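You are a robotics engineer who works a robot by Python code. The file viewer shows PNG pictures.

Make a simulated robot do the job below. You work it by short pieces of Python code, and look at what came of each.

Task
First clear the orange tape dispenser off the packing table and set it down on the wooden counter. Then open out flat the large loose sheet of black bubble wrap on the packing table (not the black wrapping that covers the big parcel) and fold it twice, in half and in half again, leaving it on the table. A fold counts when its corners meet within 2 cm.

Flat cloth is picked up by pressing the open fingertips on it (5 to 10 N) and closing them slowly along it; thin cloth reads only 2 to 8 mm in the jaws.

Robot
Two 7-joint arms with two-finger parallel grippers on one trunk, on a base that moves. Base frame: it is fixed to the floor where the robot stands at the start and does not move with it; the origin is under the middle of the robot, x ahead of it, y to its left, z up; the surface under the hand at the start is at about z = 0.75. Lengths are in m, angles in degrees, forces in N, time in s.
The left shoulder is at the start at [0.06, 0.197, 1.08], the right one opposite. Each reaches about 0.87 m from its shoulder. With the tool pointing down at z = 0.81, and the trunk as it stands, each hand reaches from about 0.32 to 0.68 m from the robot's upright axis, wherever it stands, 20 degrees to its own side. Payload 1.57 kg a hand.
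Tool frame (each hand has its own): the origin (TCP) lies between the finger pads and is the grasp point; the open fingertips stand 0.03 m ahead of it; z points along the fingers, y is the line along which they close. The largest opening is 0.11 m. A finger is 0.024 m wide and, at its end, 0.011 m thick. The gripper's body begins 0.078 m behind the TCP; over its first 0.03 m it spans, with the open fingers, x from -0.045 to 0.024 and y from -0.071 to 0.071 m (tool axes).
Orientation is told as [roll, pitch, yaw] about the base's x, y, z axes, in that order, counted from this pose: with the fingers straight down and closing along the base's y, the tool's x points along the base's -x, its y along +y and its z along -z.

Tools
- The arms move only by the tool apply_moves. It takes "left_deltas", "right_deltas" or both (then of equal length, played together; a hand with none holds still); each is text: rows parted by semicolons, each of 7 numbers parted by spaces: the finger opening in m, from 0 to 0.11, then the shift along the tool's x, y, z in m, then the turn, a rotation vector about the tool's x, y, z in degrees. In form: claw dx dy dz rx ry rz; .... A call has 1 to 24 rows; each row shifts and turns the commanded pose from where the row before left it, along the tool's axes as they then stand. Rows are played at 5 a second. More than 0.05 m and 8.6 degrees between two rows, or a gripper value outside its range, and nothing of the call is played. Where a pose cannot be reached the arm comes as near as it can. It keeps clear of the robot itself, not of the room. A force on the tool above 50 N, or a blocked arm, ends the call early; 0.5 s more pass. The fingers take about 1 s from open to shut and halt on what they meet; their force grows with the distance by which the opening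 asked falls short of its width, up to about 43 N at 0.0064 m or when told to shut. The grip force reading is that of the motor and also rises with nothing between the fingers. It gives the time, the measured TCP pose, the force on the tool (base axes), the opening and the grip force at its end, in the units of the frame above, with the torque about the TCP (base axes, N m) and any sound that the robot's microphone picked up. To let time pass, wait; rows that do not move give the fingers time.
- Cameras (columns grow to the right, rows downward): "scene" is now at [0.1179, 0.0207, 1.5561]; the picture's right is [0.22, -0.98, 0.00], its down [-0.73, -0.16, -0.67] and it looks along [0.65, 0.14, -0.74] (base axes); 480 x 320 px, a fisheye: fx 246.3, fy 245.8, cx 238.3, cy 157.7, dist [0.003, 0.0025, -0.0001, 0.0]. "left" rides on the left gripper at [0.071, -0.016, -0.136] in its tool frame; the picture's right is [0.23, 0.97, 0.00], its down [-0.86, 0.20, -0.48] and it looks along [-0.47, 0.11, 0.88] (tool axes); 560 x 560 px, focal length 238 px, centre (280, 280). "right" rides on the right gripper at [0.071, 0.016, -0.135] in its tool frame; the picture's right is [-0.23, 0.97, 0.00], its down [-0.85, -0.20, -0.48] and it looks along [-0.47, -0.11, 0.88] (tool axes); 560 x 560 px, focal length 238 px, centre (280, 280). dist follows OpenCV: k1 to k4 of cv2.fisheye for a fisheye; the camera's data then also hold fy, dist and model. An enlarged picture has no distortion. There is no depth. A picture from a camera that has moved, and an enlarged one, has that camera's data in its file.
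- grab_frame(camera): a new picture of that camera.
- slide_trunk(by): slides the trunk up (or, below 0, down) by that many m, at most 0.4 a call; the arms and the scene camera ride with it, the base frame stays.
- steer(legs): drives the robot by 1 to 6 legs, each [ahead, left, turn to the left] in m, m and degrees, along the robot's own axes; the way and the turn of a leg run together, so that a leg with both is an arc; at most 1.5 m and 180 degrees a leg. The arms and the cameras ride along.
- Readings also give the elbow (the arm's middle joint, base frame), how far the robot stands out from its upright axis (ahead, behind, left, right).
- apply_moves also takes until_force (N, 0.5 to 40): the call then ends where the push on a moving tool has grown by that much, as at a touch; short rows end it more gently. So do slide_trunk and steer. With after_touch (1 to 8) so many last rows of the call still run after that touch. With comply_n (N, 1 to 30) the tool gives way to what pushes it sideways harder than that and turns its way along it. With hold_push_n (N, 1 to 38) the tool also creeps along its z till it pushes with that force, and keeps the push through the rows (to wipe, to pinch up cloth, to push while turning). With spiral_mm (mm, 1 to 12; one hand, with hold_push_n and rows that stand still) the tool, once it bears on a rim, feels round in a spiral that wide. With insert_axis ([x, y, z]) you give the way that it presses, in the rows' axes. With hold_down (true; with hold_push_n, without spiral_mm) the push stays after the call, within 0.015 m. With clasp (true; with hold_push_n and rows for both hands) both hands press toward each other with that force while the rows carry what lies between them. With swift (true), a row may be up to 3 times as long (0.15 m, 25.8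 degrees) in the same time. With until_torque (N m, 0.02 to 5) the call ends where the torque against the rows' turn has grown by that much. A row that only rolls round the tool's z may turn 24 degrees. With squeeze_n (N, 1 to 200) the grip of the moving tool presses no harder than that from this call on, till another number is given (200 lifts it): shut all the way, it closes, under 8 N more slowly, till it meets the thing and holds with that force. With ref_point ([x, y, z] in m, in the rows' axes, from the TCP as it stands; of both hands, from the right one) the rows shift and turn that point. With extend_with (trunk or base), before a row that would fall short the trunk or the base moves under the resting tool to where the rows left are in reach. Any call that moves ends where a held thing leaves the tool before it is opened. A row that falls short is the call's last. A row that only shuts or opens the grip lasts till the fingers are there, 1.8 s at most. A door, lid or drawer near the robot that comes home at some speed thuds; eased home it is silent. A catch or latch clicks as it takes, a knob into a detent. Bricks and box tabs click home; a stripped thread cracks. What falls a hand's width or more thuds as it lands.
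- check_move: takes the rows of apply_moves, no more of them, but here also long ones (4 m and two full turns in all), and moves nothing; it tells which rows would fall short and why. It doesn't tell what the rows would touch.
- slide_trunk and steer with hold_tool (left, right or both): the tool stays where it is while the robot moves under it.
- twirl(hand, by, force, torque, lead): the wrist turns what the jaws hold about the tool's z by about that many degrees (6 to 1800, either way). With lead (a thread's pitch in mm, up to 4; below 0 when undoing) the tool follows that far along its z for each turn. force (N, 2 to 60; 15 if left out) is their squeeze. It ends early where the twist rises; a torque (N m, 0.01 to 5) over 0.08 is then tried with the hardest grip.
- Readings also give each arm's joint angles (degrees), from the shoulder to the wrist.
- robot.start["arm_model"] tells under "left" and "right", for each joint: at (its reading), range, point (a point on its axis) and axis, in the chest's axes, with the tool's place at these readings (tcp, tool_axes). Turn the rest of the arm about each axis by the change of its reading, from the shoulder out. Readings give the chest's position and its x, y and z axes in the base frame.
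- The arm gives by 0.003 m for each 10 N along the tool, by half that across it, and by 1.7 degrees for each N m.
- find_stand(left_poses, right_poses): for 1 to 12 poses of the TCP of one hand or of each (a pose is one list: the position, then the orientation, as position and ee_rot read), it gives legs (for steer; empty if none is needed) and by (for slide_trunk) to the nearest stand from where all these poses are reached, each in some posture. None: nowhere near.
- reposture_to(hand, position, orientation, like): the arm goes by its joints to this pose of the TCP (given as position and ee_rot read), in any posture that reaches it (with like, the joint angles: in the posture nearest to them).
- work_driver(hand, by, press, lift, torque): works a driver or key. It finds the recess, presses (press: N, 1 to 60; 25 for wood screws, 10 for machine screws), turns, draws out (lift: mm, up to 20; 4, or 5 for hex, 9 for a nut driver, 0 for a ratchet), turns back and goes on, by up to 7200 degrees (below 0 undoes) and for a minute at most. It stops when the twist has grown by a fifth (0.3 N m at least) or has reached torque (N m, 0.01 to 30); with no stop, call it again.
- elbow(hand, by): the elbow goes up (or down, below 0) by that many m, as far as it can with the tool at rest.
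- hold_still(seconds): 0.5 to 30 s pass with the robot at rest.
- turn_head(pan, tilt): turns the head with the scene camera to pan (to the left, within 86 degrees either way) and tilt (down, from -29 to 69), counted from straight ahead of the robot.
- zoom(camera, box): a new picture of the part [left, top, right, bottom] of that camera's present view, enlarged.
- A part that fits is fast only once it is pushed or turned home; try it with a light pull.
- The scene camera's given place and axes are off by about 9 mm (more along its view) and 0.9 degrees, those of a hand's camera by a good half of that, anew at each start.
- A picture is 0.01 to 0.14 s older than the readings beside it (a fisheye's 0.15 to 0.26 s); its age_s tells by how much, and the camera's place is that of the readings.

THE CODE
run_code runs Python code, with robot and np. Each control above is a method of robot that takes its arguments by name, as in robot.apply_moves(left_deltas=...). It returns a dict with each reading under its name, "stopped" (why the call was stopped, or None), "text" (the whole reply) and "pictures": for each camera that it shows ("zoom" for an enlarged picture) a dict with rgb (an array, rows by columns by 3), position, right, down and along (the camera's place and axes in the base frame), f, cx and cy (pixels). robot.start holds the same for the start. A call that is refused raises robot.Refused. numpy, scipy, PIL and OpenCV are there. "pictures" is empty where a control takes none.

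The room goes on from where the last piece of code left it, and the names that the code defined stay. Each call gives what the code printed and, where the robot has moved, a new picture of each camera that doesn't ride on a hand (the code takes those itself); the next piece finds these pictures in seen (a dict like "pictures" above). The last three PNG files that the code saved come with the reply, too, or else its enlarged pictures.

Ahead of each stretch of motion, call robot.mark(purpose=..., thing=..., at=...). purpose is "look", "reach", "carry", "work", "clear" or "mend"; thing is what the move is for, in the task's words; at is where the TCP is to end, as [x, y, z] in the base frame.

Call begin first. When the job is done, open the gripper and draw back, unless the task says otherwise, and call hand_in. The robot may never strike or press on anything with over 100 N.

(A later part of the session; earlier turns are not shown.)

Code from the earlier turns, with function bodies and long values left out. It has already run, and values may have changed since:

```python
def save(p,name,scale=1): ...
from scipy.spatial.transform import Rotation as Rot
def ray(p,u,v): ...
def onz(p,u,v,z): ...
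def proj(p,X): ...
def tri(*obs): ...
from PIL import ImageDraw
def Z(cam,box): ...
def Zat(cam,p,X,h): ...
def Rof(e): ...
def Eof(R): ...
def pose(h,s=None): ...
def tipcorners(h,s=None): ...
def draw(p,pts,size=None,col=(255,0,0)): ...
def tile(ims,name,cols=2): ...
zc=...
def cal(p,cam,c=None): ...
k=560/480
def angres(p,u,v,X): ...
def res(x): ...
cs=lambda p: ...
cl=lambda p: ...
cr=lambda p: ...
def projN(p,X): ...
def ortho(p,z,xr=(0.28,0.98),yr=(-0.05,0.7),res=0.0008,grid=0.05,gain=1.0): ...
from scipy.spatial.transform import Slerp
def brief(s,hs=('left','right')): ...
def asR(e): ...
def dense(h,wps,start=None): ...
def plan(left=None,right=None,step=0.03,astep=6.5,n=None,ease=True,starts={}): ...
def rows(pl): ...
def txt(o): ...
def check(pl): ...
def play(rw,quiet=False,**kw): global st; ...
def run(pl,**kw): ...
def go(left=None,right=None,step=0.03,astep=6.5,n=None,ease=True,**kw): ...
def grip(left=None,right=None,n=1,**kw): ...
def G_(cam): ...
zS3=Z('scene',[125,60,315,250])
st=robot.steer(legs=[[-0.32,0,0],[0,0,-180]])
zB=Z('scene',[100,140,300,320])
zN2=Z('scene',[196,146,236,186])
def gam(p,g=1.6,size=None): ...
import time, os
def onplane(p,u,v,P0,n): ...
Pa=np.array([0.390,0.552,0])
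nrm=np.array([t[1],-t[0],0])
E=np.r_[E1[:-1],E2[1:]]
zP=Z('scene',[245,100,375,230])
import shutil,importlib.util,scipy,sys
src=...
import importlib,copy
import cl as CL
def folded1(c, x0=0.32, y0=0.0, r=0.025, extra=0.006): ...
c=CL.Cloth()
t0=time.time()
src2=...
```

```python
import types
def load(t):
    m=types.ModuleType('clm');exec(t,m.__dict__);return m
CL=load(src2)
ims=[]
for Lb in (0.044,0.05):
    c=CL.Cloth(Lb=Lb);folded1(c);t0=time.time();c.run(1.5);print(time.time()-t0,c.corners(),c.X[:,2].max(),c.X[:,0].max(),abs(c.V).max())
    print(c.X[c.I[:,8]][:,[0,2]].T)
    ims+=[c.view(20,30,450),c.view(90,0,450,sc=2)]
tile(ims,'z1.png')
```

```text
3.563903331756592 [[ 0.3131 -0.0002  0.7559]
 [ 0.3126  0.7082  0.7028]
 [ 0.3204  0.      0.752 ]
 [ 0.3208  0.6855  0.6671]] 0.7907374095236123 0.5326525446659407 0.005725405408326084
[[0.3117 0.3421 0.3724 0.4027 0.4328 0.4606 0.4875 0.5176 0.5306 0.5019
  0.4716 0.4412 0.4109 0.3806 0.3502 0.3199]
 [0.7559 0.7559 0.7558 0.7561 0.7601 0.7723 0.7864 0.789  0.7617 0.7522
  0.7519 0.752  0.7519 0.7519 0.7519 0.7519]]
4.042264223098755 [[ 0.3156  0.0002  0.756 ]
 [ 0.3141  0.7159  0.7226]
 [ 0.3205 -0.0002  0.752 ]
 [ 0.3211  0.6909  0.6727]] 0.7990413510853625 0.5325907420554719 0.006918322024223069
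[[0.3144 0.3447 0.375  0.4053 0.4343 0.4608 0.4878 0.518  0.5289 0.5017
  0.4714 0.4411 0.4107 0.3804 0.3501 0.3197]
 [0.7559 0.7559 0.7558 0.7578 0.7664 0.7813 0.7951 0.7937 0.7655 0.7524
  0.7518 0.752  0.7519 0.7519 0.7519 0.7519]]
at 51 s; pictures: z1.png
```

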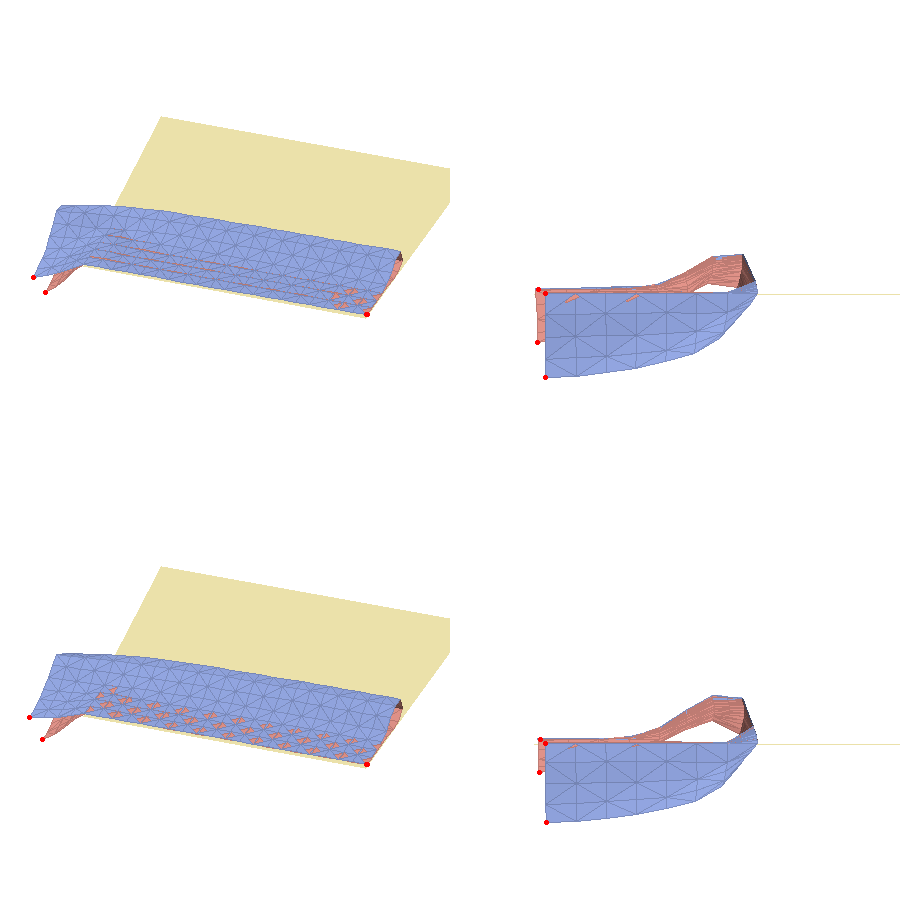

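```python
ims=[];SIM={}
for Lb in (0.058,0.063,0.068):
    c=CL.Cloth(Lb=Lb);c.table=False;folded1(c,extra=0.006);c.run(3.0);print(Lb,c.corners()[[0,2]],c.X[:,2].max(),c.X[:,0].max(),abs(c.V).max())
    ims+=[c.view(90,0,400,sc=2)];SIM[Lb]=c
# present state: both ends tucked under
def tucked(c,a=0.105,b=0.115,r=0.028):
    v=c.UV[:,1];y=np.zeros(c.N);z=np.zeros(c.N)
    s=np.linspace(0,c.L,721);th=np.zeros(721);w=np.pi*r
    th=np.pi-np.pi*np.clip((s-(b-w/2))/w,0,1)-np.pi*np.clip((s-(c.L-a-w/2))/w,0,1)
    yy=np.r_[0,np.cumsum(np.cos(th[1:]))]*.001;zz=np.r_[0,np.cumsum(np.sin(th[1:]))]*.001
    yy+=0.15-yy.min();c.X=np.c_[0.37+c.UV[:,0],np.interp(v,s,yy),0.753+np.interp(v,s,zz)]
for Lb in (0.055,0.063,0.07):
    c=CL.Cloth(Lb=Lb,nu=4,W=0.12);tucked(c);c.run(2.5);print(c.X[c.I[2]][:,1:].T.round(3))
    im=c.view(0,0,400,sc=1.8,c=(0.45,0.35,0.8));d=ImageDraw.Draw(im)
    for X in E:
        u=(0.35-X[1])*400/0.9*1.8+200;v=(0.8-X[2])*400/0.9*1.8+200;d.ellipse([u-2,v-2,u+2,v+2],fill=(0,0,0))
    for X in c.X[c.I[2]]:
        u=(0.35-X[1])*400/0.9*1.8+200;v=(0.8-X[2])*400/0.9*1.8+200;d.ellipse([u-2,v-2,u+2,v+2],fill=(255,0,0))
    ims.append(im)
tile(ims,'z1.png',3)
```

```text
0.058 [[ 0.3179 -0.0001  0.7559]
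 [ 0.3204 -0.0002  0.752 ]] 0.8050530650497564 0.5283018329642485 4.834773918318437e-05
0.063 [[ 0.3202 -0.0001  0.7559]
 [ 0.3204 -0.0001  0.752 ]] 0.8097255547396813 0.5277382787129064 3.8040601126253844e-05
0.068 [[ 0.322  -0.0002  0.7559]
 [ 0.3205 -0.0002  0.752 ]] 0.8138562100511872 0.5272688671762913 1.867120589004703e-05
[[0.249 0.219 0.189 0.16  0.153 0.18  0.209 0.234 0.26  0.289 0.319 0.349
  0.379 0.409 0.439 0.469 0.498 0.525 0.55  0.578 0.607 0.614 0.588 0.558
  0.528]
 [0.752 0.752 0.751 0.758 0.787 0.8   0.793 0.777 0.762 0.754 0.752 0.752
  0.752 0.752 0.752 0.752 0.758 0.772 0.789 0.8   0.796 0.767 0.752 0.752
  0.752]]
[[0.249 0.219 0.189 0.162 0.157 0.183 0.213 0.238 0.263 0.29  0.319 0.349
  0.379 0.409 0.439 0.469 0.497 0.523 0.548 0.577 0.605 0.612 0.588 0.558
  0.528]
 [0.752 0.752 0.752 0.764 0.794 0.809 0.805 0.789 0.773 0.76  0.753 0.752
  0.752 0.752 0.752 0.757 0.768 0.783 0.8   0.808 0.799 0.77  0.752 0.752
  0.752]]
[[0.249 0.219 0.189 0.163 0.16  0.184 0.214 0.241 0.266 0.292 0.32  0.349
  0.379 0.409 0.439 0.468 0.495 0.521 0.547 0.576 0.604 0.61  0.588 0.558
  0.528]
 [0.752 0.752 0.752 0.767 0.797 0.814 0.813 0.798 0.782 0.767 0.756 0.752
  0.752 0.752 0.755 0.763 0.776 0.792 0.807 0.812 0.802 0.772 0.752 0.752
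  0.752]]
at 51 s; pictures: z1.png
```

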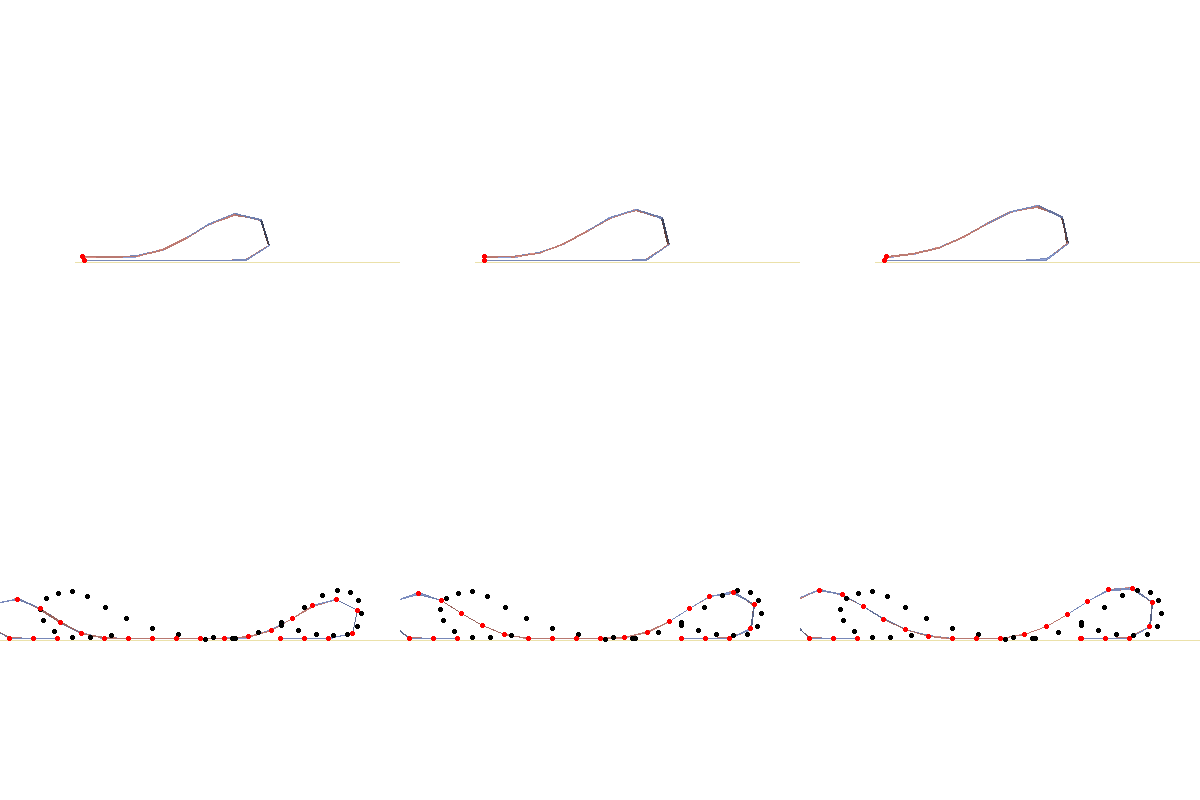

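```python
def Rx(a): return Rot.from_euler('x',a,degrees=True).as_matrix()
def Ry(a): return Rot.from_euler('y',a,degrees=True).as_matrix()
def Rz(a): return Rot.from_euler('z',a,degrees=True).as_matrix()
c0=CL.Cloth(Lb=0.063,L=0.67,nv=22);c0.table=False;folded1(c0,extra=0.006);c0.run(2.0)
def cp(c):
    d=copy.copy(c)
    for k_ in ('X','V','ta','tt','sg','keys','act','th'): setattr(d,k_,copy.copy(getattr(c,k_)))
    d.grips=copy.deepcopy(c.grips);d.sph=dict(c.sph);return d
def report(c):
    C=c.corners();D=np.linalg.norm(C[:,None]-C[None],axis=2);I=c.I;m=c.nu//2
    print('corners',C.round(3).tolist(),'max3d %.3f'%D.max(),'tube ends',c.X[[I[m,0],I[m,-1]]].round(3).tolist(),'zmax %.3f v %.3f'%(c.X[:,2].max(),abs(c.V).max()))
def fold2(c,ix,p0,p1,H=0.2,T=3.0,pin=None,rot=180,ims=None):
    p0=np.array(p0);p1=np.array(p1);c.grab('L',ix,p0,np.eye(3))
    def f(t):
        a=np.pi*t;p=p0+(p1-p0)*(1-np.cos(a))/2;p[2]+=H*np.sin(a);return p,Rx(rot*t)
    for k_ in range(4):
        if pin is not None and k_<2: c.sph['P']=pin
        else: c.sph={}
        c.run(T/4,L=lambda t:f((k_+t)/4))
        if ims is not None and k_ in(1,2): ims.append(c.view(25,25,300,sc=1.1))
    c.run(0.4);report(c)
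    if ims is not None: ims.append(c.view(25,25,300,sc=1.1))
    c.grips={};c.run(1.5);report(c)
    if ims is not None: ims+=[c.view(25,25,300,sc=1.1),c.view(-100,10,300,sc=2,c=(0.42,0.1,0.8))]
ims=[];I=c0.I
t0=time.time()
c=cp(c0);fold2(c,[I[i,j] for i in (0,1,2,13,14,15) for j in (-2,-3)],[0.35,0.625,0.754],[0.35,0.045,0.775],ims=ims);cA=c
c=cp(c0);fold2(c,[I[i,j] for i in (2,3,12,13) for j in (-1,-2)],[0.395,0.655,0.758],[0.395,0.015,0.78],H=0.22,ims=ims);cB=c
print(time.time()-t0)
tile(ims,'z1.png',5)
```

```text
corners [[0.702, -0.012, 0.832], [0.32, 0.0, 0.771], [0.34, -0.035, 0.752], [0.32, -0.0, 0.775]] max3d 0.387 tube ends [[0.58, 0.004, 0.752], [0.519, -0.011, 0.777]] zmax 0.874 v 0.085
corners [[0.702, -0.008, 0.839], [0.326, 0.032, 0.753], [0.34, -0.034, 0.752], [0.311, 0.013, 0.752]] max3d 0.402 tube ends [[0.58, 0.004, 0.752], [0.521, 0.025, 0.784]] zmax 0.850 v 0.001
corners [[0.569, -0.047, 0.844], [0.323, 0.003, 0.759], [0.324, -0.01, 0.752], [0.322, -0.002, 0.778]] max3d 0.266 tube ends [[0.567, 0.001, 0.752], [0.488, -0.018, 0.832]] zmax 0.887 v 0.058
corners [[0.575, -0.053, 0.825], [0.328, 0.015, 0.756], [0.324, -0.01, 0.752], [0.269, 0.028, 0.752]] max3d 0.324 tube ends [[0.567, 0.001, 0.752], [0.492, -0.001, 0.801]] zmax 0.887 v 0.002
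22.57897162437439
at 51 s; pictures: z1.png
```

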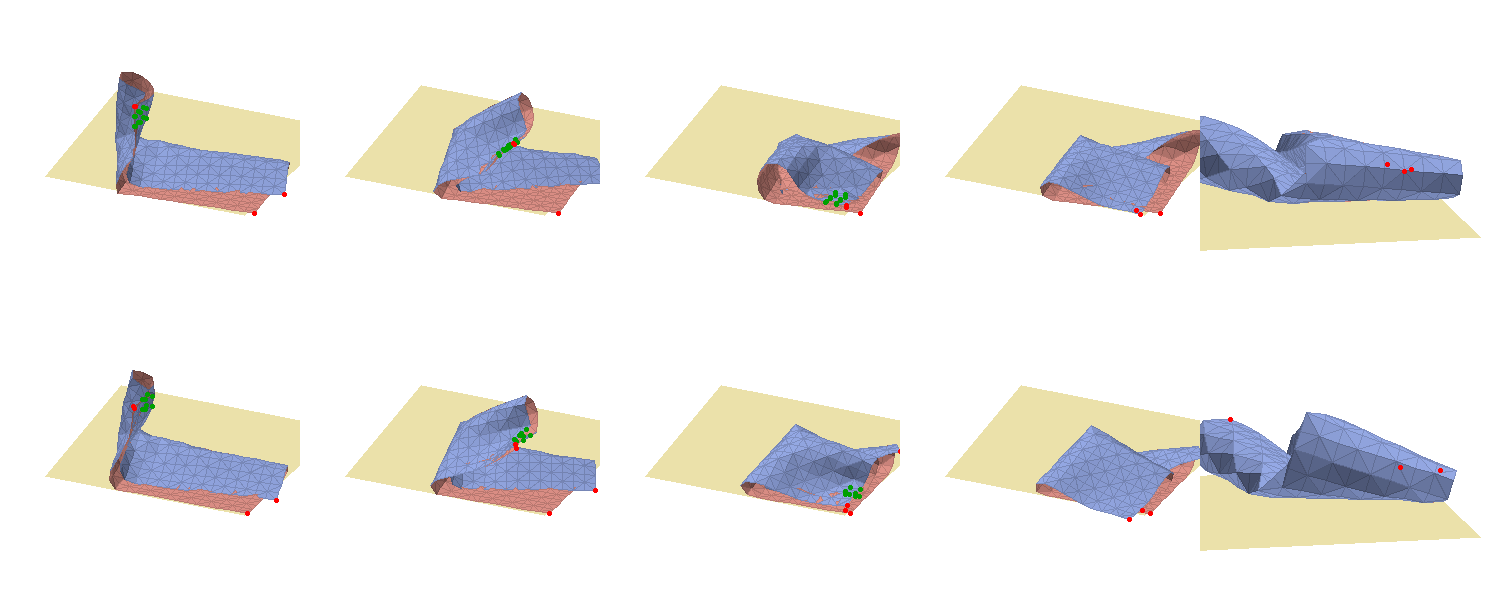

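```python
ims=[]
t0=time.time()
for jr in ((1,2),(4,5)):
    c=cp(c0);c.grab('R',[I[i,j] for i in (0,1,14,15) for j in jr],np.zeros(3),np.eye(3))
    fold2(c,[I[i,j] for i in (0,1,2,13,14,15) for j in (-2,-3)],[0.35,0.625,0.754],[0.35,0.045,0.77],ims=ims)
cA=c
# other order: swap the roles of the sides
c1=CL.Cloth(Lb=0.063,L=0.455,nv=15,W=0.67,nu=22);c1.table=False;folded1(c1,extra=0.006);c1.run(2.0);J=c1.I
c=cp(c1);fold2(c,[J[i,j] for i in (0,1,2,5,6,16,17,20,21,22) for j in (-1,-2)],[0.4,0.44,0.754],[0.4,0.015,0.77],H=0.15,ims=ims);cB=c
print(time.time()-t0)
tile(ims,'z1.png',5)
```

```text
corners [[0.321, -0.0, 0.756], [0.32, 0.0, 0.766], [0.32, -0.0, 0.752], [0.32, -0.0, 0.77]] max3d 0.018 tube ends [[0.53, 0.001, 0.782], [0.501, -0.009, 0.824]] zmax 0.861 v 0.088
corners [[0.356, -0.012, 0.756], [0.348, -0.004, 0.76], [0.32, -0.001, 0.752], [0.289, 0.025, 0.752]] max3d 0.076 tube ends [[0.554, 0.002, 0.773], [0.498, -0.004, 0.833]] zmax 0.869 v 0.002
corners [[0.322, -0.0, 0.756], [0.32, 0.0, 0.767], [0.321, -0.0, 0.752], [0.32, -0.0, 0.771]] max3d 0.019 tube ends [[0.53, 0.001, 0.782], [0.497, -0.009, 0.826]] zmax 0.863 v 0.046
corners [[0.372, -0.012, 0.756], [0.353, -0.024, 0.759], [0.322, -0.001, 0.752], [0.26, 0.045, 0.752]] max3d 0.126 tube ends [[0.559, 0.004, 0.77], [0.472, -0.01, 0.834]] zmax 0.837 v 0.005
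corners [[0.382, -0.08, 0.752], [0.316, -0.0, 0.768], [0.317, -0.004, 0.752], [0.32, -0.0, 0.772]] max3d 0.105 tube ends [[0.652, -0.007, 0.753], [0.634, -0.009, 0.799]] zmax 0.825 v 0.035
corners [[0.382, -0.08, 0.752], [0.316, 0.006, 0.757], [0.317, -0.004, 0.752], [0.308, 0.037, 0.764]] max3d 0.139 tube ends [[0.652, -0.007, 0.754], [0.62, 0.001, 0.821]] zmax 0.840 v 0.002
43.60366082191467
at 51 s; pictures: z1.png
```

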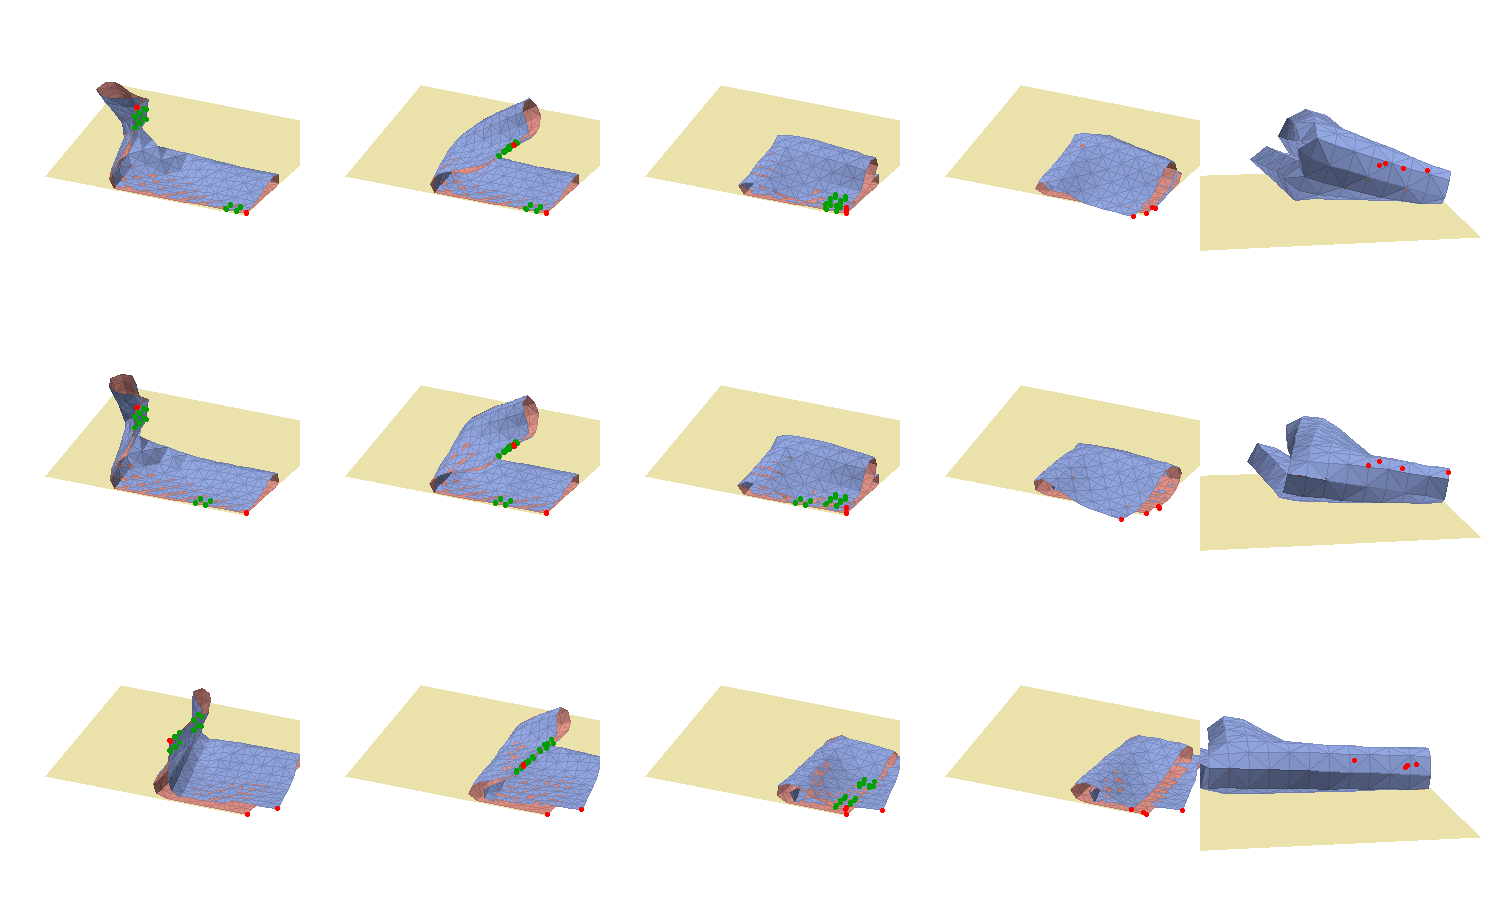

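```python
def prep(order,Lb=0.063,mu=0.6,K=150.,alt=True):
    c=CL.Cloth(Lb=Lb,L=0.67,nv=22,mu=mu,mus=mu,K=K,alt=alt) if order=='B' else CL.Cloth(Lb=Lb,L=0.455,nv=15,W=0.67,nu=22,mu=mu,mus=mu,K=K,alt=alt)
    c.table=False;folded1(c,extra=0.006);c.run(1.2);return c
def doFold(c,order,ims=None):
    I=c.I;c.grab('R',[I[i,j] for i in (0,1,-2,-1) for j in (1,2)],np.zeros(3),np.eye(3))
    ix=[I[i,j] for i in (0,1,-2,-1) for j in (-2,-3)];p0=np.array([0.35,c.L-0.045,0.754]);p1=np.array([0.35,0.045,0.763]);H=0.3*c.L
    if order=='A': ix+=[I[i,j] for i in (5,6,-6,-7) for j in (-2,-3)]
    c.grab('L',ix,p0,np.eye(3))
    def f(t):
        a=np.pi*t;p=p0+(p1-p0)*(1-np.cos(a))/2;p[2]+=H*np.sin(a);return p,Rx(180*t)
    c.run(2.5,L=f);c.run(0.4)
    if order=='A': 
        g=c.grips['L'];c.grips['L']=dict(ix=g['ix'][:8],loc=g['loc'][:8],v=g['v'][:8])
def press(c,xy,z0=0.93,z1=0.79,r=0.03):
    c.run(1.2,P=lambda t:(np.array([xy[0],xy[1],z0+(z1-z0)*min(1,np.sin(np.pi*t)*1.2)]),r));c.sph={}
def release(c):
    c.damp=25;c.grips={};c.run(0.8);c.damp=6;c.run(0.8)
ims=[];HELD={}
t0=time.time()
for order in 'BA':
  for mu in (0.5,1.0):
    c=prep(order,mu=mu);doFold(c,order);HELD[order,mu]=cp(c)
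    d=cp(c);release(d);print(order,mu,'plain');report(d);ims+=[d.view(25,25,300,sc=1.5,c=(0.45,0.15,0.8))]
    c.mu=c.mus=0.02;c.run(1.5);c.mu=c.mus=mu;c.run(0.3);release(c);print('annealed');report(c);ims+=[c.view(25,25,300,sc=1.5,c=(0.45,0.15,0.8))]
print(time.time()-t0)
tile(ims,'z1.png',4)
```

```text
B 0.5 plain
corners [[0.355, -0.009, 0.755], [0.328, -0.001, 0.756], [0.316, -0.003, 0.752], [0.304, 0.008, 0.752]] max3d 0.054 tube ends [[0.551, 0.003, 0.771], [0.511, -0.008, 0.815]] zmax 0.839 v 0.014
annealed
corners [[0.351, -0.008, 0.755], [0.332, -0.003, 0.758], [0.315, -0.003, 0.752], [0.303, 0.007, 0.752]] max3d 0.050 tube ends [[0.549, 0.004, 0.772], [0.513, -0.006, 0.818]] zmax 0.840 v 0.066
B 1.0 plain
corners [[0.33, 0.0, 0.756], [0.321, -0.007, 0.76], [0.32, -0.0, 0.752], [0.287, 0.019, 0.752]] max3d 0.048 tube ends [[0.536, 0.001, 0.782], [0.49, -0.015, 0.827]] zmax 0.847 v 0.002
annealed
corners [[0.332, -0.001, 0.756], [0.324, -0.008, 0.76], [0.32, -0.001, 0.752], [0.29, 0.017, 0.752]] max3d 0.046 tube ends [[0.538, 0.004, 0.782], [0.494, -0.013, 0.827]] zmax 0.848 v 0.000
A 0.5 plain
corners [[0.321, -0.006, 0.755], [0.318, -0.006, 0.759], [0.319, 0.0, 0.752], [0.309, 0.027, 0.761]] max3d 0.036 tube ends [[0.646, -0.001, 0.772], [0.618, -0.006, 0.826]] zmax 0.843 v 0.000
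annealed
corners [[0.321, -0.005, 0.755], [0.316, -0.007, 0.759], [0.319, 0.001, 0.752], [0.32, 0.006, 0.763]] max3d 0.015 tube ends [[0.647, 0.004, 0.771], [0.624, -0.009, 0.821]] zmax 0.843 v 0.000
A 1.0 plain
corners [[0.319, -0.003, 0.756], [0.317, -0.001, 0.759], [0.32, -0.0, 0.752], [0.312, 0.027, 0.763]] max3d 0.031 tube ends [[0.645, -0.0, 0.773], [0.618, -0.003, 0.826]] zmax 0.845 v 0.000
annealed
corners [[0.319, -0.003, 0.756], [0.316, -0.004, 0.76], [0.32, 0.0, 0.752], [0.32, 0.008, 0.763]] max3d 0.014 tube ends [[0.646, 0.004, 0.772], [0.624, -0.007, 0.823]] zmax 0.845 v 0.000
100.08845567703247
at 51 s; pictures: z1.png
```

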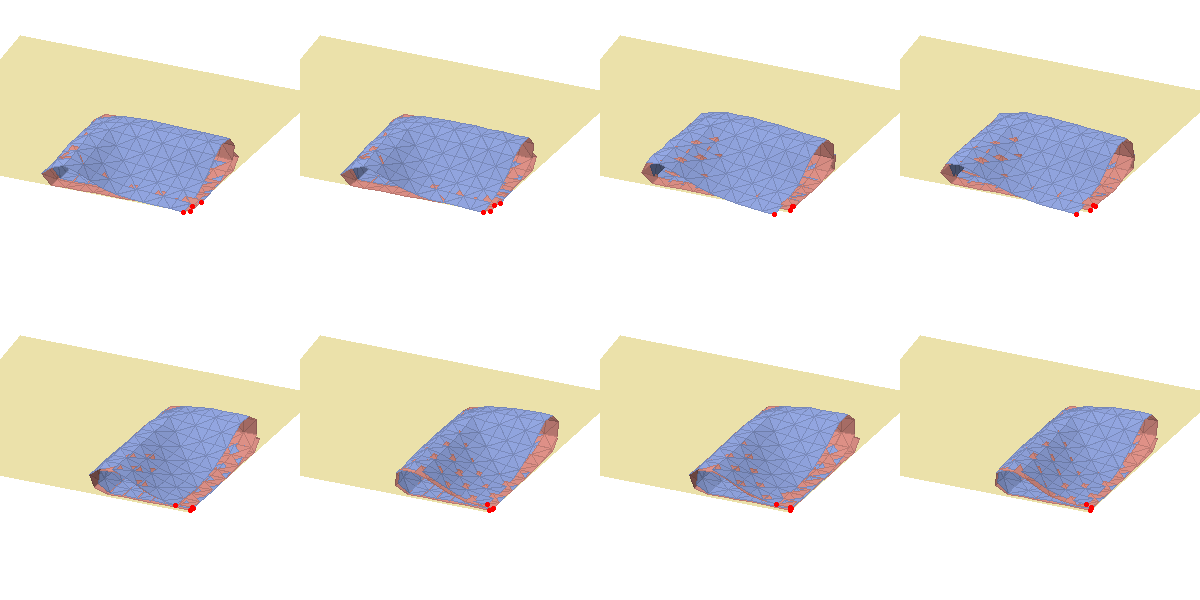

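```python
AM=robot.start['arm_model']
def fk(h,q,full=False):
    m=AM[h];R=np.eye(3);t=np.zeros(3);pts=[];axs=[]
    for i in range(7):
        a=np.array(m['axis'][i]);p=np.array(m['point'][i]);pts.append(R@p+t);axs.append(R@a)
        Ri=Rot.from_rotvec(a*np.radians(q[i]-m['at'][i])).as_matrix()
        t=R@(p-Ri@p)+t;R=R@Ri
    P=R@np.array(m['tcp'])+t;Rt=R@np.array(m['tool_axes']).T
    return (P,Rt,np.array(pts),np.array(axs)) if full else (P,Rt)
def ik(h,P,R,q0,chest,it=40):
    # chest=(x,y,z,heading)
    Rc=Rz(chest[3]);P=Rc.T@(np.array(P)-np.array(chest[:3]));R=Rc.T@R
    rg=np.array(AM[h]['range'])+[3,-3];q=np.array(q0,float);mid=rg.mean(1);hw=(rg[:,1]-rg[:,0])/2
    for i in range(it):
        p,r_,pts,axs=fk(h,q,True);e=np.r_[P-p,0.3*Rot.from_matrix(R@r_.T).as_rotvec()]
        J=np.r_[np.cross(axs,p-pts).T,0.3*axs.T];act=np.ones(7)
        for _ in range(2):
            Ja=J*act;Jp=Ja.T@np.linalg.inv(Ja@Ja.T+4e-4*np.eye(6));dq=Jp@e
            if i<it-8: dq+=act*((np.eye(7)-Jp@Ja)@(-0.06*((q-mid)/hw)**3))
            qn=q+np.degrees(dq);bad=(qn<rg[:,0])|(qn>rg[:,1])
            if not bad.any(): break
            act[bad]=0
        q=np.clip(q+np.degrees(dq)*min(1,0.3/(abs(dq).max()+1e-9)),rg[:,0],rg[:,1])
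    p,r_,pts,axs=fk(h,q,True)
    return q,np.linalg.norm(P-p),np.degrees(Rot.from_matrix(R@r_.T).magnitude()),Rc@pts[3]+np.array(chest[:3])
def Rf(yaw=0,pitch=0,roll=0):
    # fingers ahead (+x) turned by yaw, pitched down by pitch; roll 0: camera below, closing along y; roll +90: camera on the left (+y)
    R0_=np.array([[0,0,1.],[0,1,0],[-1,0,0]])
    return Rz(yaw)@Ry(pitch)@Rx(roll)@R0_
print(Eof(Rf(0,90,0)),Rf(0,0,90)[:,0])
def trace(h,poses,chest,q=None,show=True):
    q=np.array(st[h+'_joint angles'] if q is None else q);prev=None;worst=0
    for P,R in poses:
        if prev is not None:
            sl=Slerp([0,1],Rot.from_matrix([prev[1],R]))
            for t in (.25,.5,.75): q,e,a,el=ik(h,prev[0]+(np.array(P)-prev[0])*t,sl(t).as_matrix(),q,chest,14);worst=max(worst,e)
        q,e,a,el=ik(h,P,R,q,chest);prev=(np.array(P),R);worst=max(worst,e)
        if show: print(h[0],np.round(P,3),'err %.3f %.1f'%(e,a),q.round(0),'elbow',el.round(2))
    return q,worst
# model of the present state, skewed a little as seen
def present(Lb=0.063,mu=0.6):
    c=CL.Cloth(Lb=Lb,L=0.67,nv=22,mu=mu,mus=mu);tucked(c,0.105,0.115);c.run(1.5);return c
cP=present();I=cP.I
print(cP.X[I[0]][:,1:].T.round(3))
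def opening(c,H,dx,pitch,T=2.5):
    jl,jr=19,4
    pl_=(c.X[I[0,jl]]+c.X[I[0,jl-1]])/2;pr_=(c.X[I[0,jr]]+c.X[I[0,jr-1]])/2
    c.grab('L',[I[i,j] for i in (0,1) for j in (jl,jl-1)],pl_,np.eye(3));c.grab('R',[I[i,j] for i in (0,1) for j in (jr,jr-1)],pr_,np.eye(3))
    D=15*0.67/22-0.004;m=(pl_+pr_)/2;out=[]
    for k_ in range(3):
        def f(t,p,sg):
            t=(k_+t)/3;e=np.array([m[0]+dx,m[1]+sg*D/2,m[2]+H]);q=p+(e-p)*t;q[1]=p[1]+(e[1]-p[1])*min(1,t*1.5)
            return q,Ry(pitch*t)@Rx(sg*90*min(1,t*1.5))
        c.run(T/3,L=lambda t:f(t,pl_,1),R=lambda t:f(t,pr_,-1));out.append(c.view(60,25,300))
    c.run(0.5);out.append(c.view(160,25,300));return out
ims=[]
for H,dx,pt in ((0.2,0.03,35),(0.33,0.12,55),(0.45,0.25,70)):
    c=cp(cP);ims+=opening(c,H,dx,pt);print(c.corners().round(3).tolist())
tile(ims,'z1.png',4)
```

```text
[0. 0. 0.] [ 0.  1. -0.]
[[0.252 0.222 0.192 0.166 0.169 0.198 0.227 0.253 0.279 0.308 0.338 0.368
  0.399 0.429 0.459 0.486 0.512 0.54  0.57  0.588 0.574 0.544 0.513]
 [0.752 0.752 0.752 0.769 0.799 0.807 0.8   0.784 0.769 0.758 0.752 0.752
  0.752 0.755 0.763 0.776 0.792 0.804 0.806 0.782 0.755 0.752 0.752]]
[[0.36, 0.088, 0.923], [0.371, 0.674, 0.943], [0.731, 0.233, 0.752], [0.73, 0.531, 0.752]]
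[[0.452, 0.055, 1.091], [0.503, 0.702, 1.129], [0.676, 0.166, 0.752], [0.687, 0.669, 0.736]]
[[0.616, 0.041, 1.239], [0.627, 0.702, 1.245], [0.623, 0.042, 0.785], [0.622, 0.708, 0.791]]
at 51 s; pictures: z1.png
```

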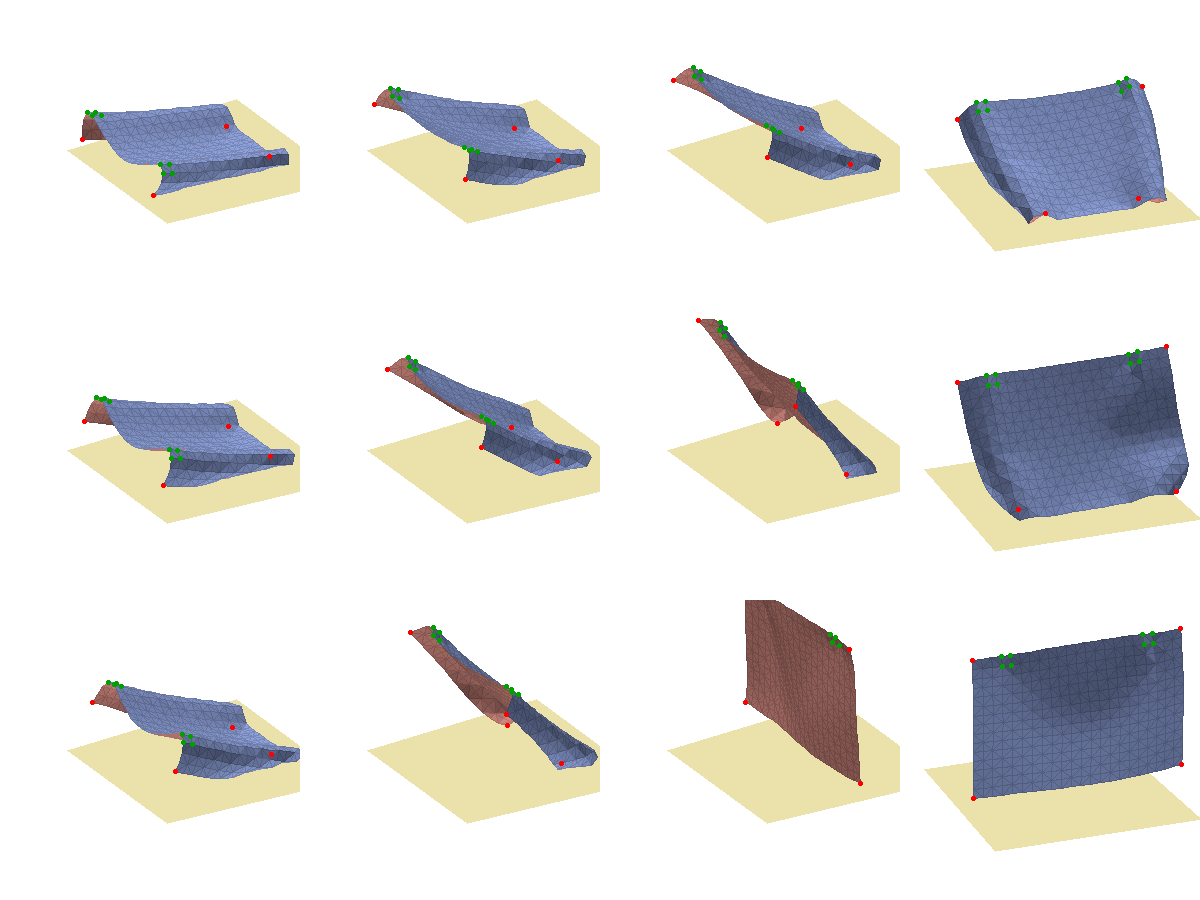

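```python
ch=(-0.17,-0.025,1.08,0)
print('--- grips and lift')
ql,_=trace('left',[([0.25,0.38,1.04],Rf(0,90,0)),([0.30,0.55,0.81],Rf(-5,15,0)),([0.38,0.55,0.787],Rf(-5,15,0)),([0.42,0.56,1.0],Rf(0,30,70)),([0.47,0.56,1.23],Rf(0,30,90))],ch)
qr,_=trace('right',[([0.17,-0.27,1.08],Rf(0,90,0)),([0.27,0.15,0.81],Rf(0,15,0)),([0.35,0.15,0.787],Rf(0,15,0)),([0.42,0.12,1.0],Rf(0,30,-70)),([0.47,0.11,1.23],Rf(0,30,-90))],ch)
ch=(0.03,-0.025,1.08,0)
print('--- lay down')
trace('left',[([0.67,0.56,1.23],Rf(0,30,90)),([0.74,0.56,1.19],Rf(0,15,90)),([0.62,0.56,1.05],Rf(0,40,90)),([0.36,0.56,0.79],Rf(0,40,90)),([0.32,0.56,0.83],Rf(0,40,90))],ch,ql)
trace('right',[([0.67,0.11,1.23],Rf(0,30,-90)),([0.74,0.11,1.19],Rf(0,15,-90)),([0.62,0.11,1.05],Rf(0,40,-90)),([0.36,0.11,0.79],Rf(0,40,-90)),([0.32,0.11,0.83],Rf(0,40,-90))],ch,qr)
print('wheel',[onz(cl(zc[2]),u*k,v*k,0.08) for u,v in [(398,175),(390,285)]])
```

```text
--- grips and lift
l [0.25 0.38 1.04] err 0.000 0.0 [ 26.  16.  -4.  97.   1.  67. -31.] elbow [-0.01  0.23  1.37]
l [0.3  0.55 0.81] err 0.000 0.0 [ 100.   84.   45.   91.   63.   34. -156.] elbow [-0.14  0.48  1.09]
l [0.38  0.55  0.787] err 0.000 0.0 [  93.   99.   58.   77.   40.   24. -140.] elbow [-0.1   0.48  1.02]
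l [0.42 0.56 1.  ] err 0.000 0.0 [  88.   63.   65.   85.  -10.   17. -125.] elbow [-0.07  0.45  1.21]
l [0.47 0.56 1.23] err 0.000 0.0 [  69.   54.   70.   44.  -21.   51. -125.] elbow [0.01 0.4  1.26]
r [ 0.17 -0.27  1.08] err 0.000 0.0 [ 28. -10.  16. 119.   3.  71. -13.] elbow [-0.13 -0.21  1.39]
r [0.27 0.15 0.81] err 0.000 0.0 [-119.  101.  -63.  100.  -17.   15.  128.] elbow [-0.23  0.06  1.01]
r [0.35  0.15  0.787] err 0.000 0.0 [-107.  110.  -71.   88.    4.   11.  111.] elbow [-0.16  0.06  0.96]
r [0.42 0.12 1.  ] err 0.000 0.0 [-80.  48. -48.  95. -56.  15.  37.] elbow [-0.04  0.02  1.27]
r [0.47 0.11 1.23] err 0.000 0.0 [-51.  31. -16.  62. -40.  45. -31.] elbow [ 0.02 -0.08  1.33]
--- lay down
l [0.67 0.56 1.23] err 0.000 0.0 [  69.   54.   71.   44.  -22.   51. -124.] elbow [0.21 0.4  1.25]
l [0.74 0.56 1.19] err 0.000 0.0 [  68.   68.   82.   48.  -30.   31. -130.] elbow [0.23 0.43 1.19]
l [0.62 0.56 1.05] err 0.000 0.0 [  85.   62.   74.   75.  -38.   37. -117.] elbow [0.14 0.45 1.22]
l [0.36 0.56 0.79] err 0.000 0.0 [ 126.   83.   61.  108.  -42.   19. -151.] elbow [-0.07  0.44  1.1 ]
l [0.32 0.56 0.83] err 0.014 2.6 [ 126.   70.   58.  111.  -16.   20. -169.] elbow [-0.06  0.43  1.17]
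r [0.67 0.11 1.23] err 0.000 0.0 [-51.  31. -15.  62. -40.  45. -31.] elbow [ 0.22 -0.08  1.33]
r [0.74 0.11 1.19] err 0.000 0.0 [-56.  43. -33.  65. -58.  26.  -3.] elbow [ 0.23 -0.04  1.29]
r [0.62 0.11 1.05] err 0.000 0.0 [-57.  33. -19.  88. -48.  31. -10.] elbow [ 0.2  -0.06  1.32]
r [0.36 0.11 0.79] err 0.000 0.0 [-94.  54. -20. 120. -90.  34.  81.] elbow [0.08 0.05 1.24]
r [0.32 0.11 0.83] err 0.000 0.0 [-84.  44.  -1. 125. -87.  48.  75.] elbow [0.12 0.01 1.28]
wheel [array([0.1787, 0.2388, 0.08  ]), array([0.2408, 0.2435, 0.08  ])]
at 51 s; pictures: none, as the robot has not moved
```

```python
def legs_to(x,y,hd):
    bx,by,bh=st['robot x, y, heading'];d=Rz(-(bh+((hd-bh+180)%360-180)/2))@np.array([x-bx,y-by,0])
    return [round(float(d[0]),4),round(float(d[1]),4),round(float((hd-bh+180)%360-180),2)]
ch=(-0.25,-0.015,1.08,0)
trace('left',[([0.17,0.39,1.04],Rf(0,90,0)),([0.32,0.51,0.84],Rf(0,20,-90)),([0.385,0.515,0.812],Rf(0,20,-90)),([0.42,0.52,1.23],Rf(0,35,-90))],ch)
trace('right',[([0.09,-0.26,1.08],Rf(0,90,0)),([0.29,0.16,0.84],Rf(15,20,-90)),([0.36,0.178,0.814],Rf(15,20,-90)),([0.42,0.145,1.23],Rf(15,35,-90))],ch)
lg=legs_to(-0.25,-0.015,0);print(lg)
robot.mark(purpose='reach',thing='black bubble wrap sheet',at=[0.17,0.39,1.04])
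st=robot.steer(legs=[lg]);st=robot.turn_head(pan=22,tilt=45);brief(st)
S7=G_('scene')
zL7=Zat('scene',cs(S7),[0.39,0.5,0.79],26);zR7=Zat('scene',cs(S7),[0.36,0.2,0.79],26)
tile([gam(zL7,size=700),gam(zR7,size=700)],'z1.png')
```

```text
l [0.17 0.39 1.04] err 0.000 0.0 [ 26.  16.  -4.  97.   1.  67. -31.] elbow [-0.09  0.24  1.37]
l [0.32 0.51 0.84] err 0.000 0.0 [ 67.  65.  23.  97. 114.  43. -81.] elbow [-0.07  0.45  1.18]
l [0.385 0.515 0.812] err 0.000 0.0 [ 62.  75.  27.  81. 111.  36. -77.] elbow [-0.03  0.45  1.13]
l [0.42 0.52 1.23] err 0.000 0.0 [39. 42.  0. 40. 38. 57. 42.] elbow [-0.01  0.33  1.29]
r [ 0.09 -0.26  1.08] err 0.000 0.0 [ 28. -10.  16. 119.   3.  71. -13.] elbow [-0.21 -0.2   1.39]
r [0.29 0.16 0.84] err 0.000 0.0 [ -41.   60.   10.  104. -142.   62.   72.] elbow [ 0.02 -0.02  1.21]
r [0.36  0.178 0.814] err 0.000 0.0 [ -47.   69.   -2.   85. -140.   48.   75.] elbow [0.02 0.01 1.16]
r [0.42  0.145 1.23 ] err 0.000 0.0 [-28.  38.  17.  48. -40.  47. -53.] elbow [-0.01 -0.1   1.31]
[0.412, -0.046, -4.0]
t 55.2 stopped None
left [0.18, 0.395, 1.0377] [-0.1, 0.0, 0.3] F [0.6, -0.3, 0.1] open 0.1101 grip 0.0 J [26.8, 15.7, -3.6, 97.0, 1.1, 67.3, -30.6]
right [0.0861, -0.2616, 1.0782] [0.5, 0.2, 0.3] F [-0.2, -0.3, -0.3] open 0.0794 grip 0.1 J [32.5, -12.9, 17.5, 121.5, 4.5, 71.2, -16.9]
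robot x, y, heading: [-0.2421, -0.0137, 0.2]
at 55 s; pictures: scene, z1.png
```

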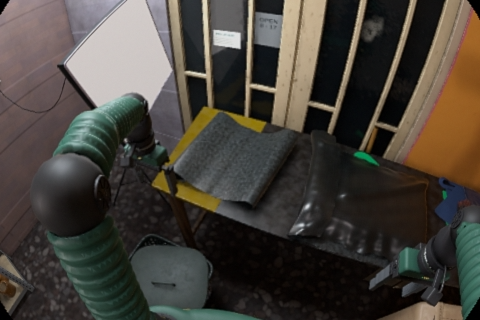

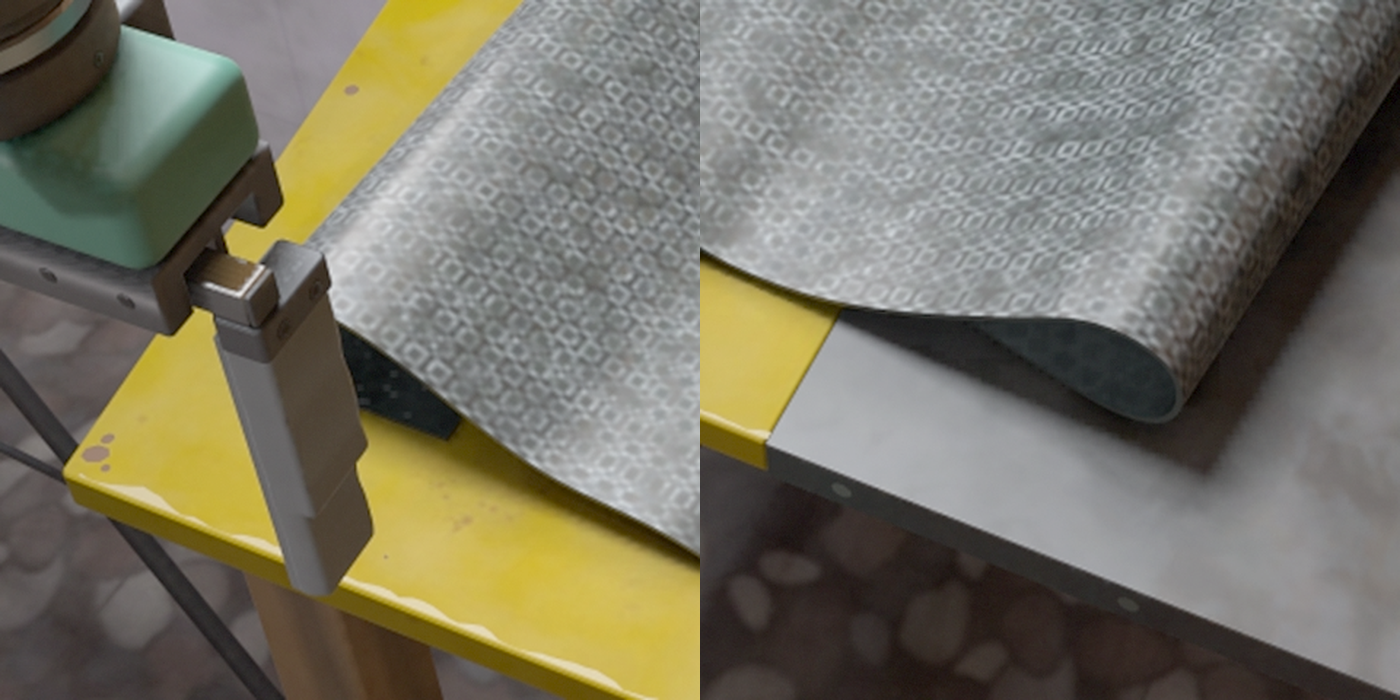

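```python
f_=480/700
print('A',onz(cs(zR7),(770-700)*f_,440*f_,0.75),'B',onz(cs(zL7),64*f_,470*f_,0.75),'left corner',onz(cs(zL7),447*f_,438*f_,0.753))
print('right apex',tri((cs(zR7),(1181-700)*f_,392*f_),(cs(zN2),381*.8,328*.8),(cs(zS3),572/2,698/2)))
for u,v in [(1050,318),(1090,320),(1130,335)]: print(onplane(cs(zR7),(u-700)*f_,v*f_,Pa,nrm))
RL=Rf(0,20,-90);RR=Rf(15,20,-90)
gL=np.array([0.385,0.514,0.811]);gR=np.array([0.360,0.178,0.812])
preL=gL-0.06*RL[:,2];preR=gR-0.06*RR[:,2];print(preL,preR)
pl=plan(left=[(preL+[-0.05,-0.02,0.06],Rf(0,35,-70),0.06),(preL,RL,0.044)],right=[(preR+[-0.05,-0.07,0.07],Rf(15,35,-70),0.055),(preR,RR,0.044)],step=0.034,astep=6)
c_=check(pl)
```

```text
A [0.3101 0.2888 0.75  ] B [0.3182 0.5991 0.75  ] left corner [0.3867 0.4686 0.753 ]
right apex (array([0.366 , 0.1538, 0.7791]), [0.0013, 0.0047, 0.0034])
[0.3639 0.2038 0.8006]
[0.3628 0.1888 0.8093]
[0.3616 0.1738 0.8103]
[0.3286 0.514  0.8315] [0.3055 0.1634 0.8325]
25 rows: every row is in reach
at 55 s; pictures: scene
```

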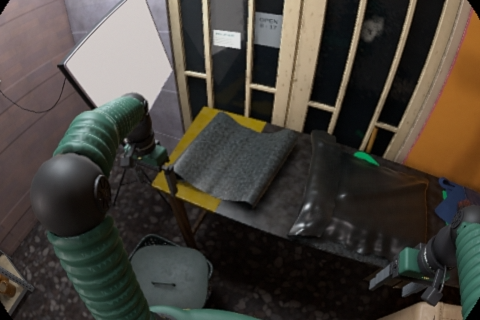

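```python
gL=np.array([0.385,0.517,0.811]);gR=np.array([0.361,0.182,0.811])
preL=gL-0.06*RL[:,2];preR=gR-0.06*RR[:,2]
pl=plan(left=[(preL+[-0.05,-0.02,0.06],Rf(0,35,-70),0.06),(preL,RL,0.044)],right=[(preR+[-0.05,-0.07,0.07],Rf(15,35,-70),0.055),(preR,RR,0.044)],step=0.034,astep=6,n=24)
print([np.abs(np.linalg.norm(np.array(rows(v))[:,4:],axis=1)).max() for v in pl.values()],[np.abs(np.linalg.norm(np.array(rows(v))[:,1:4],axis=1)).max() for v in pl.values()])
robot.mark(purpose='reach',thing='black bubble wrap sheet',at=list(gL))
run(pl)
L8=G_('left');R8=G_('right');S8=G_('scene')
tile([gam(L8,1.4,700),gam(R8,1.4,700)],'z1.png')
zS8=Zat('scene',cs(S8),[0.37,0.33,0.8],65);gam(zS8,1.3,900).save('z2.png')
```

```text
[np.float64(6.308373818958389), np.float64(7.168217191013758)] [np.float64(0.017003703548018244), np.float64(0.03161452799781806)]
t 61.5 stopped None
left [0.3268, 0.518, 0.8325] [-70.0, 0.0, 90.2] F [0.6, 0.8, 0.4] open 0.0438 grip 0.0 J [63.4, 63.5, 17.8, 98.0, 116.4, 46.5, -79.8]
right [0.3072, 0.1679, 0.8319] [-70.0, 0.1, 105.1] F [-0.3, -0.8, 0.6] open 0.0445 grip 0.1 J [-27.8, 65.1, 26.1, 102.4, -147.7, 68.3, 60.4]
left joints allow a turn about the tool's z of: [140.0, -340.0] | right joints allow a turn about the tool's z of: [140.0, 0.0] | robot x, y, heading: [-0.2421, -0.0137, 0.2]
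at 62 s; pictures: scene, z1.png, z2.png
```

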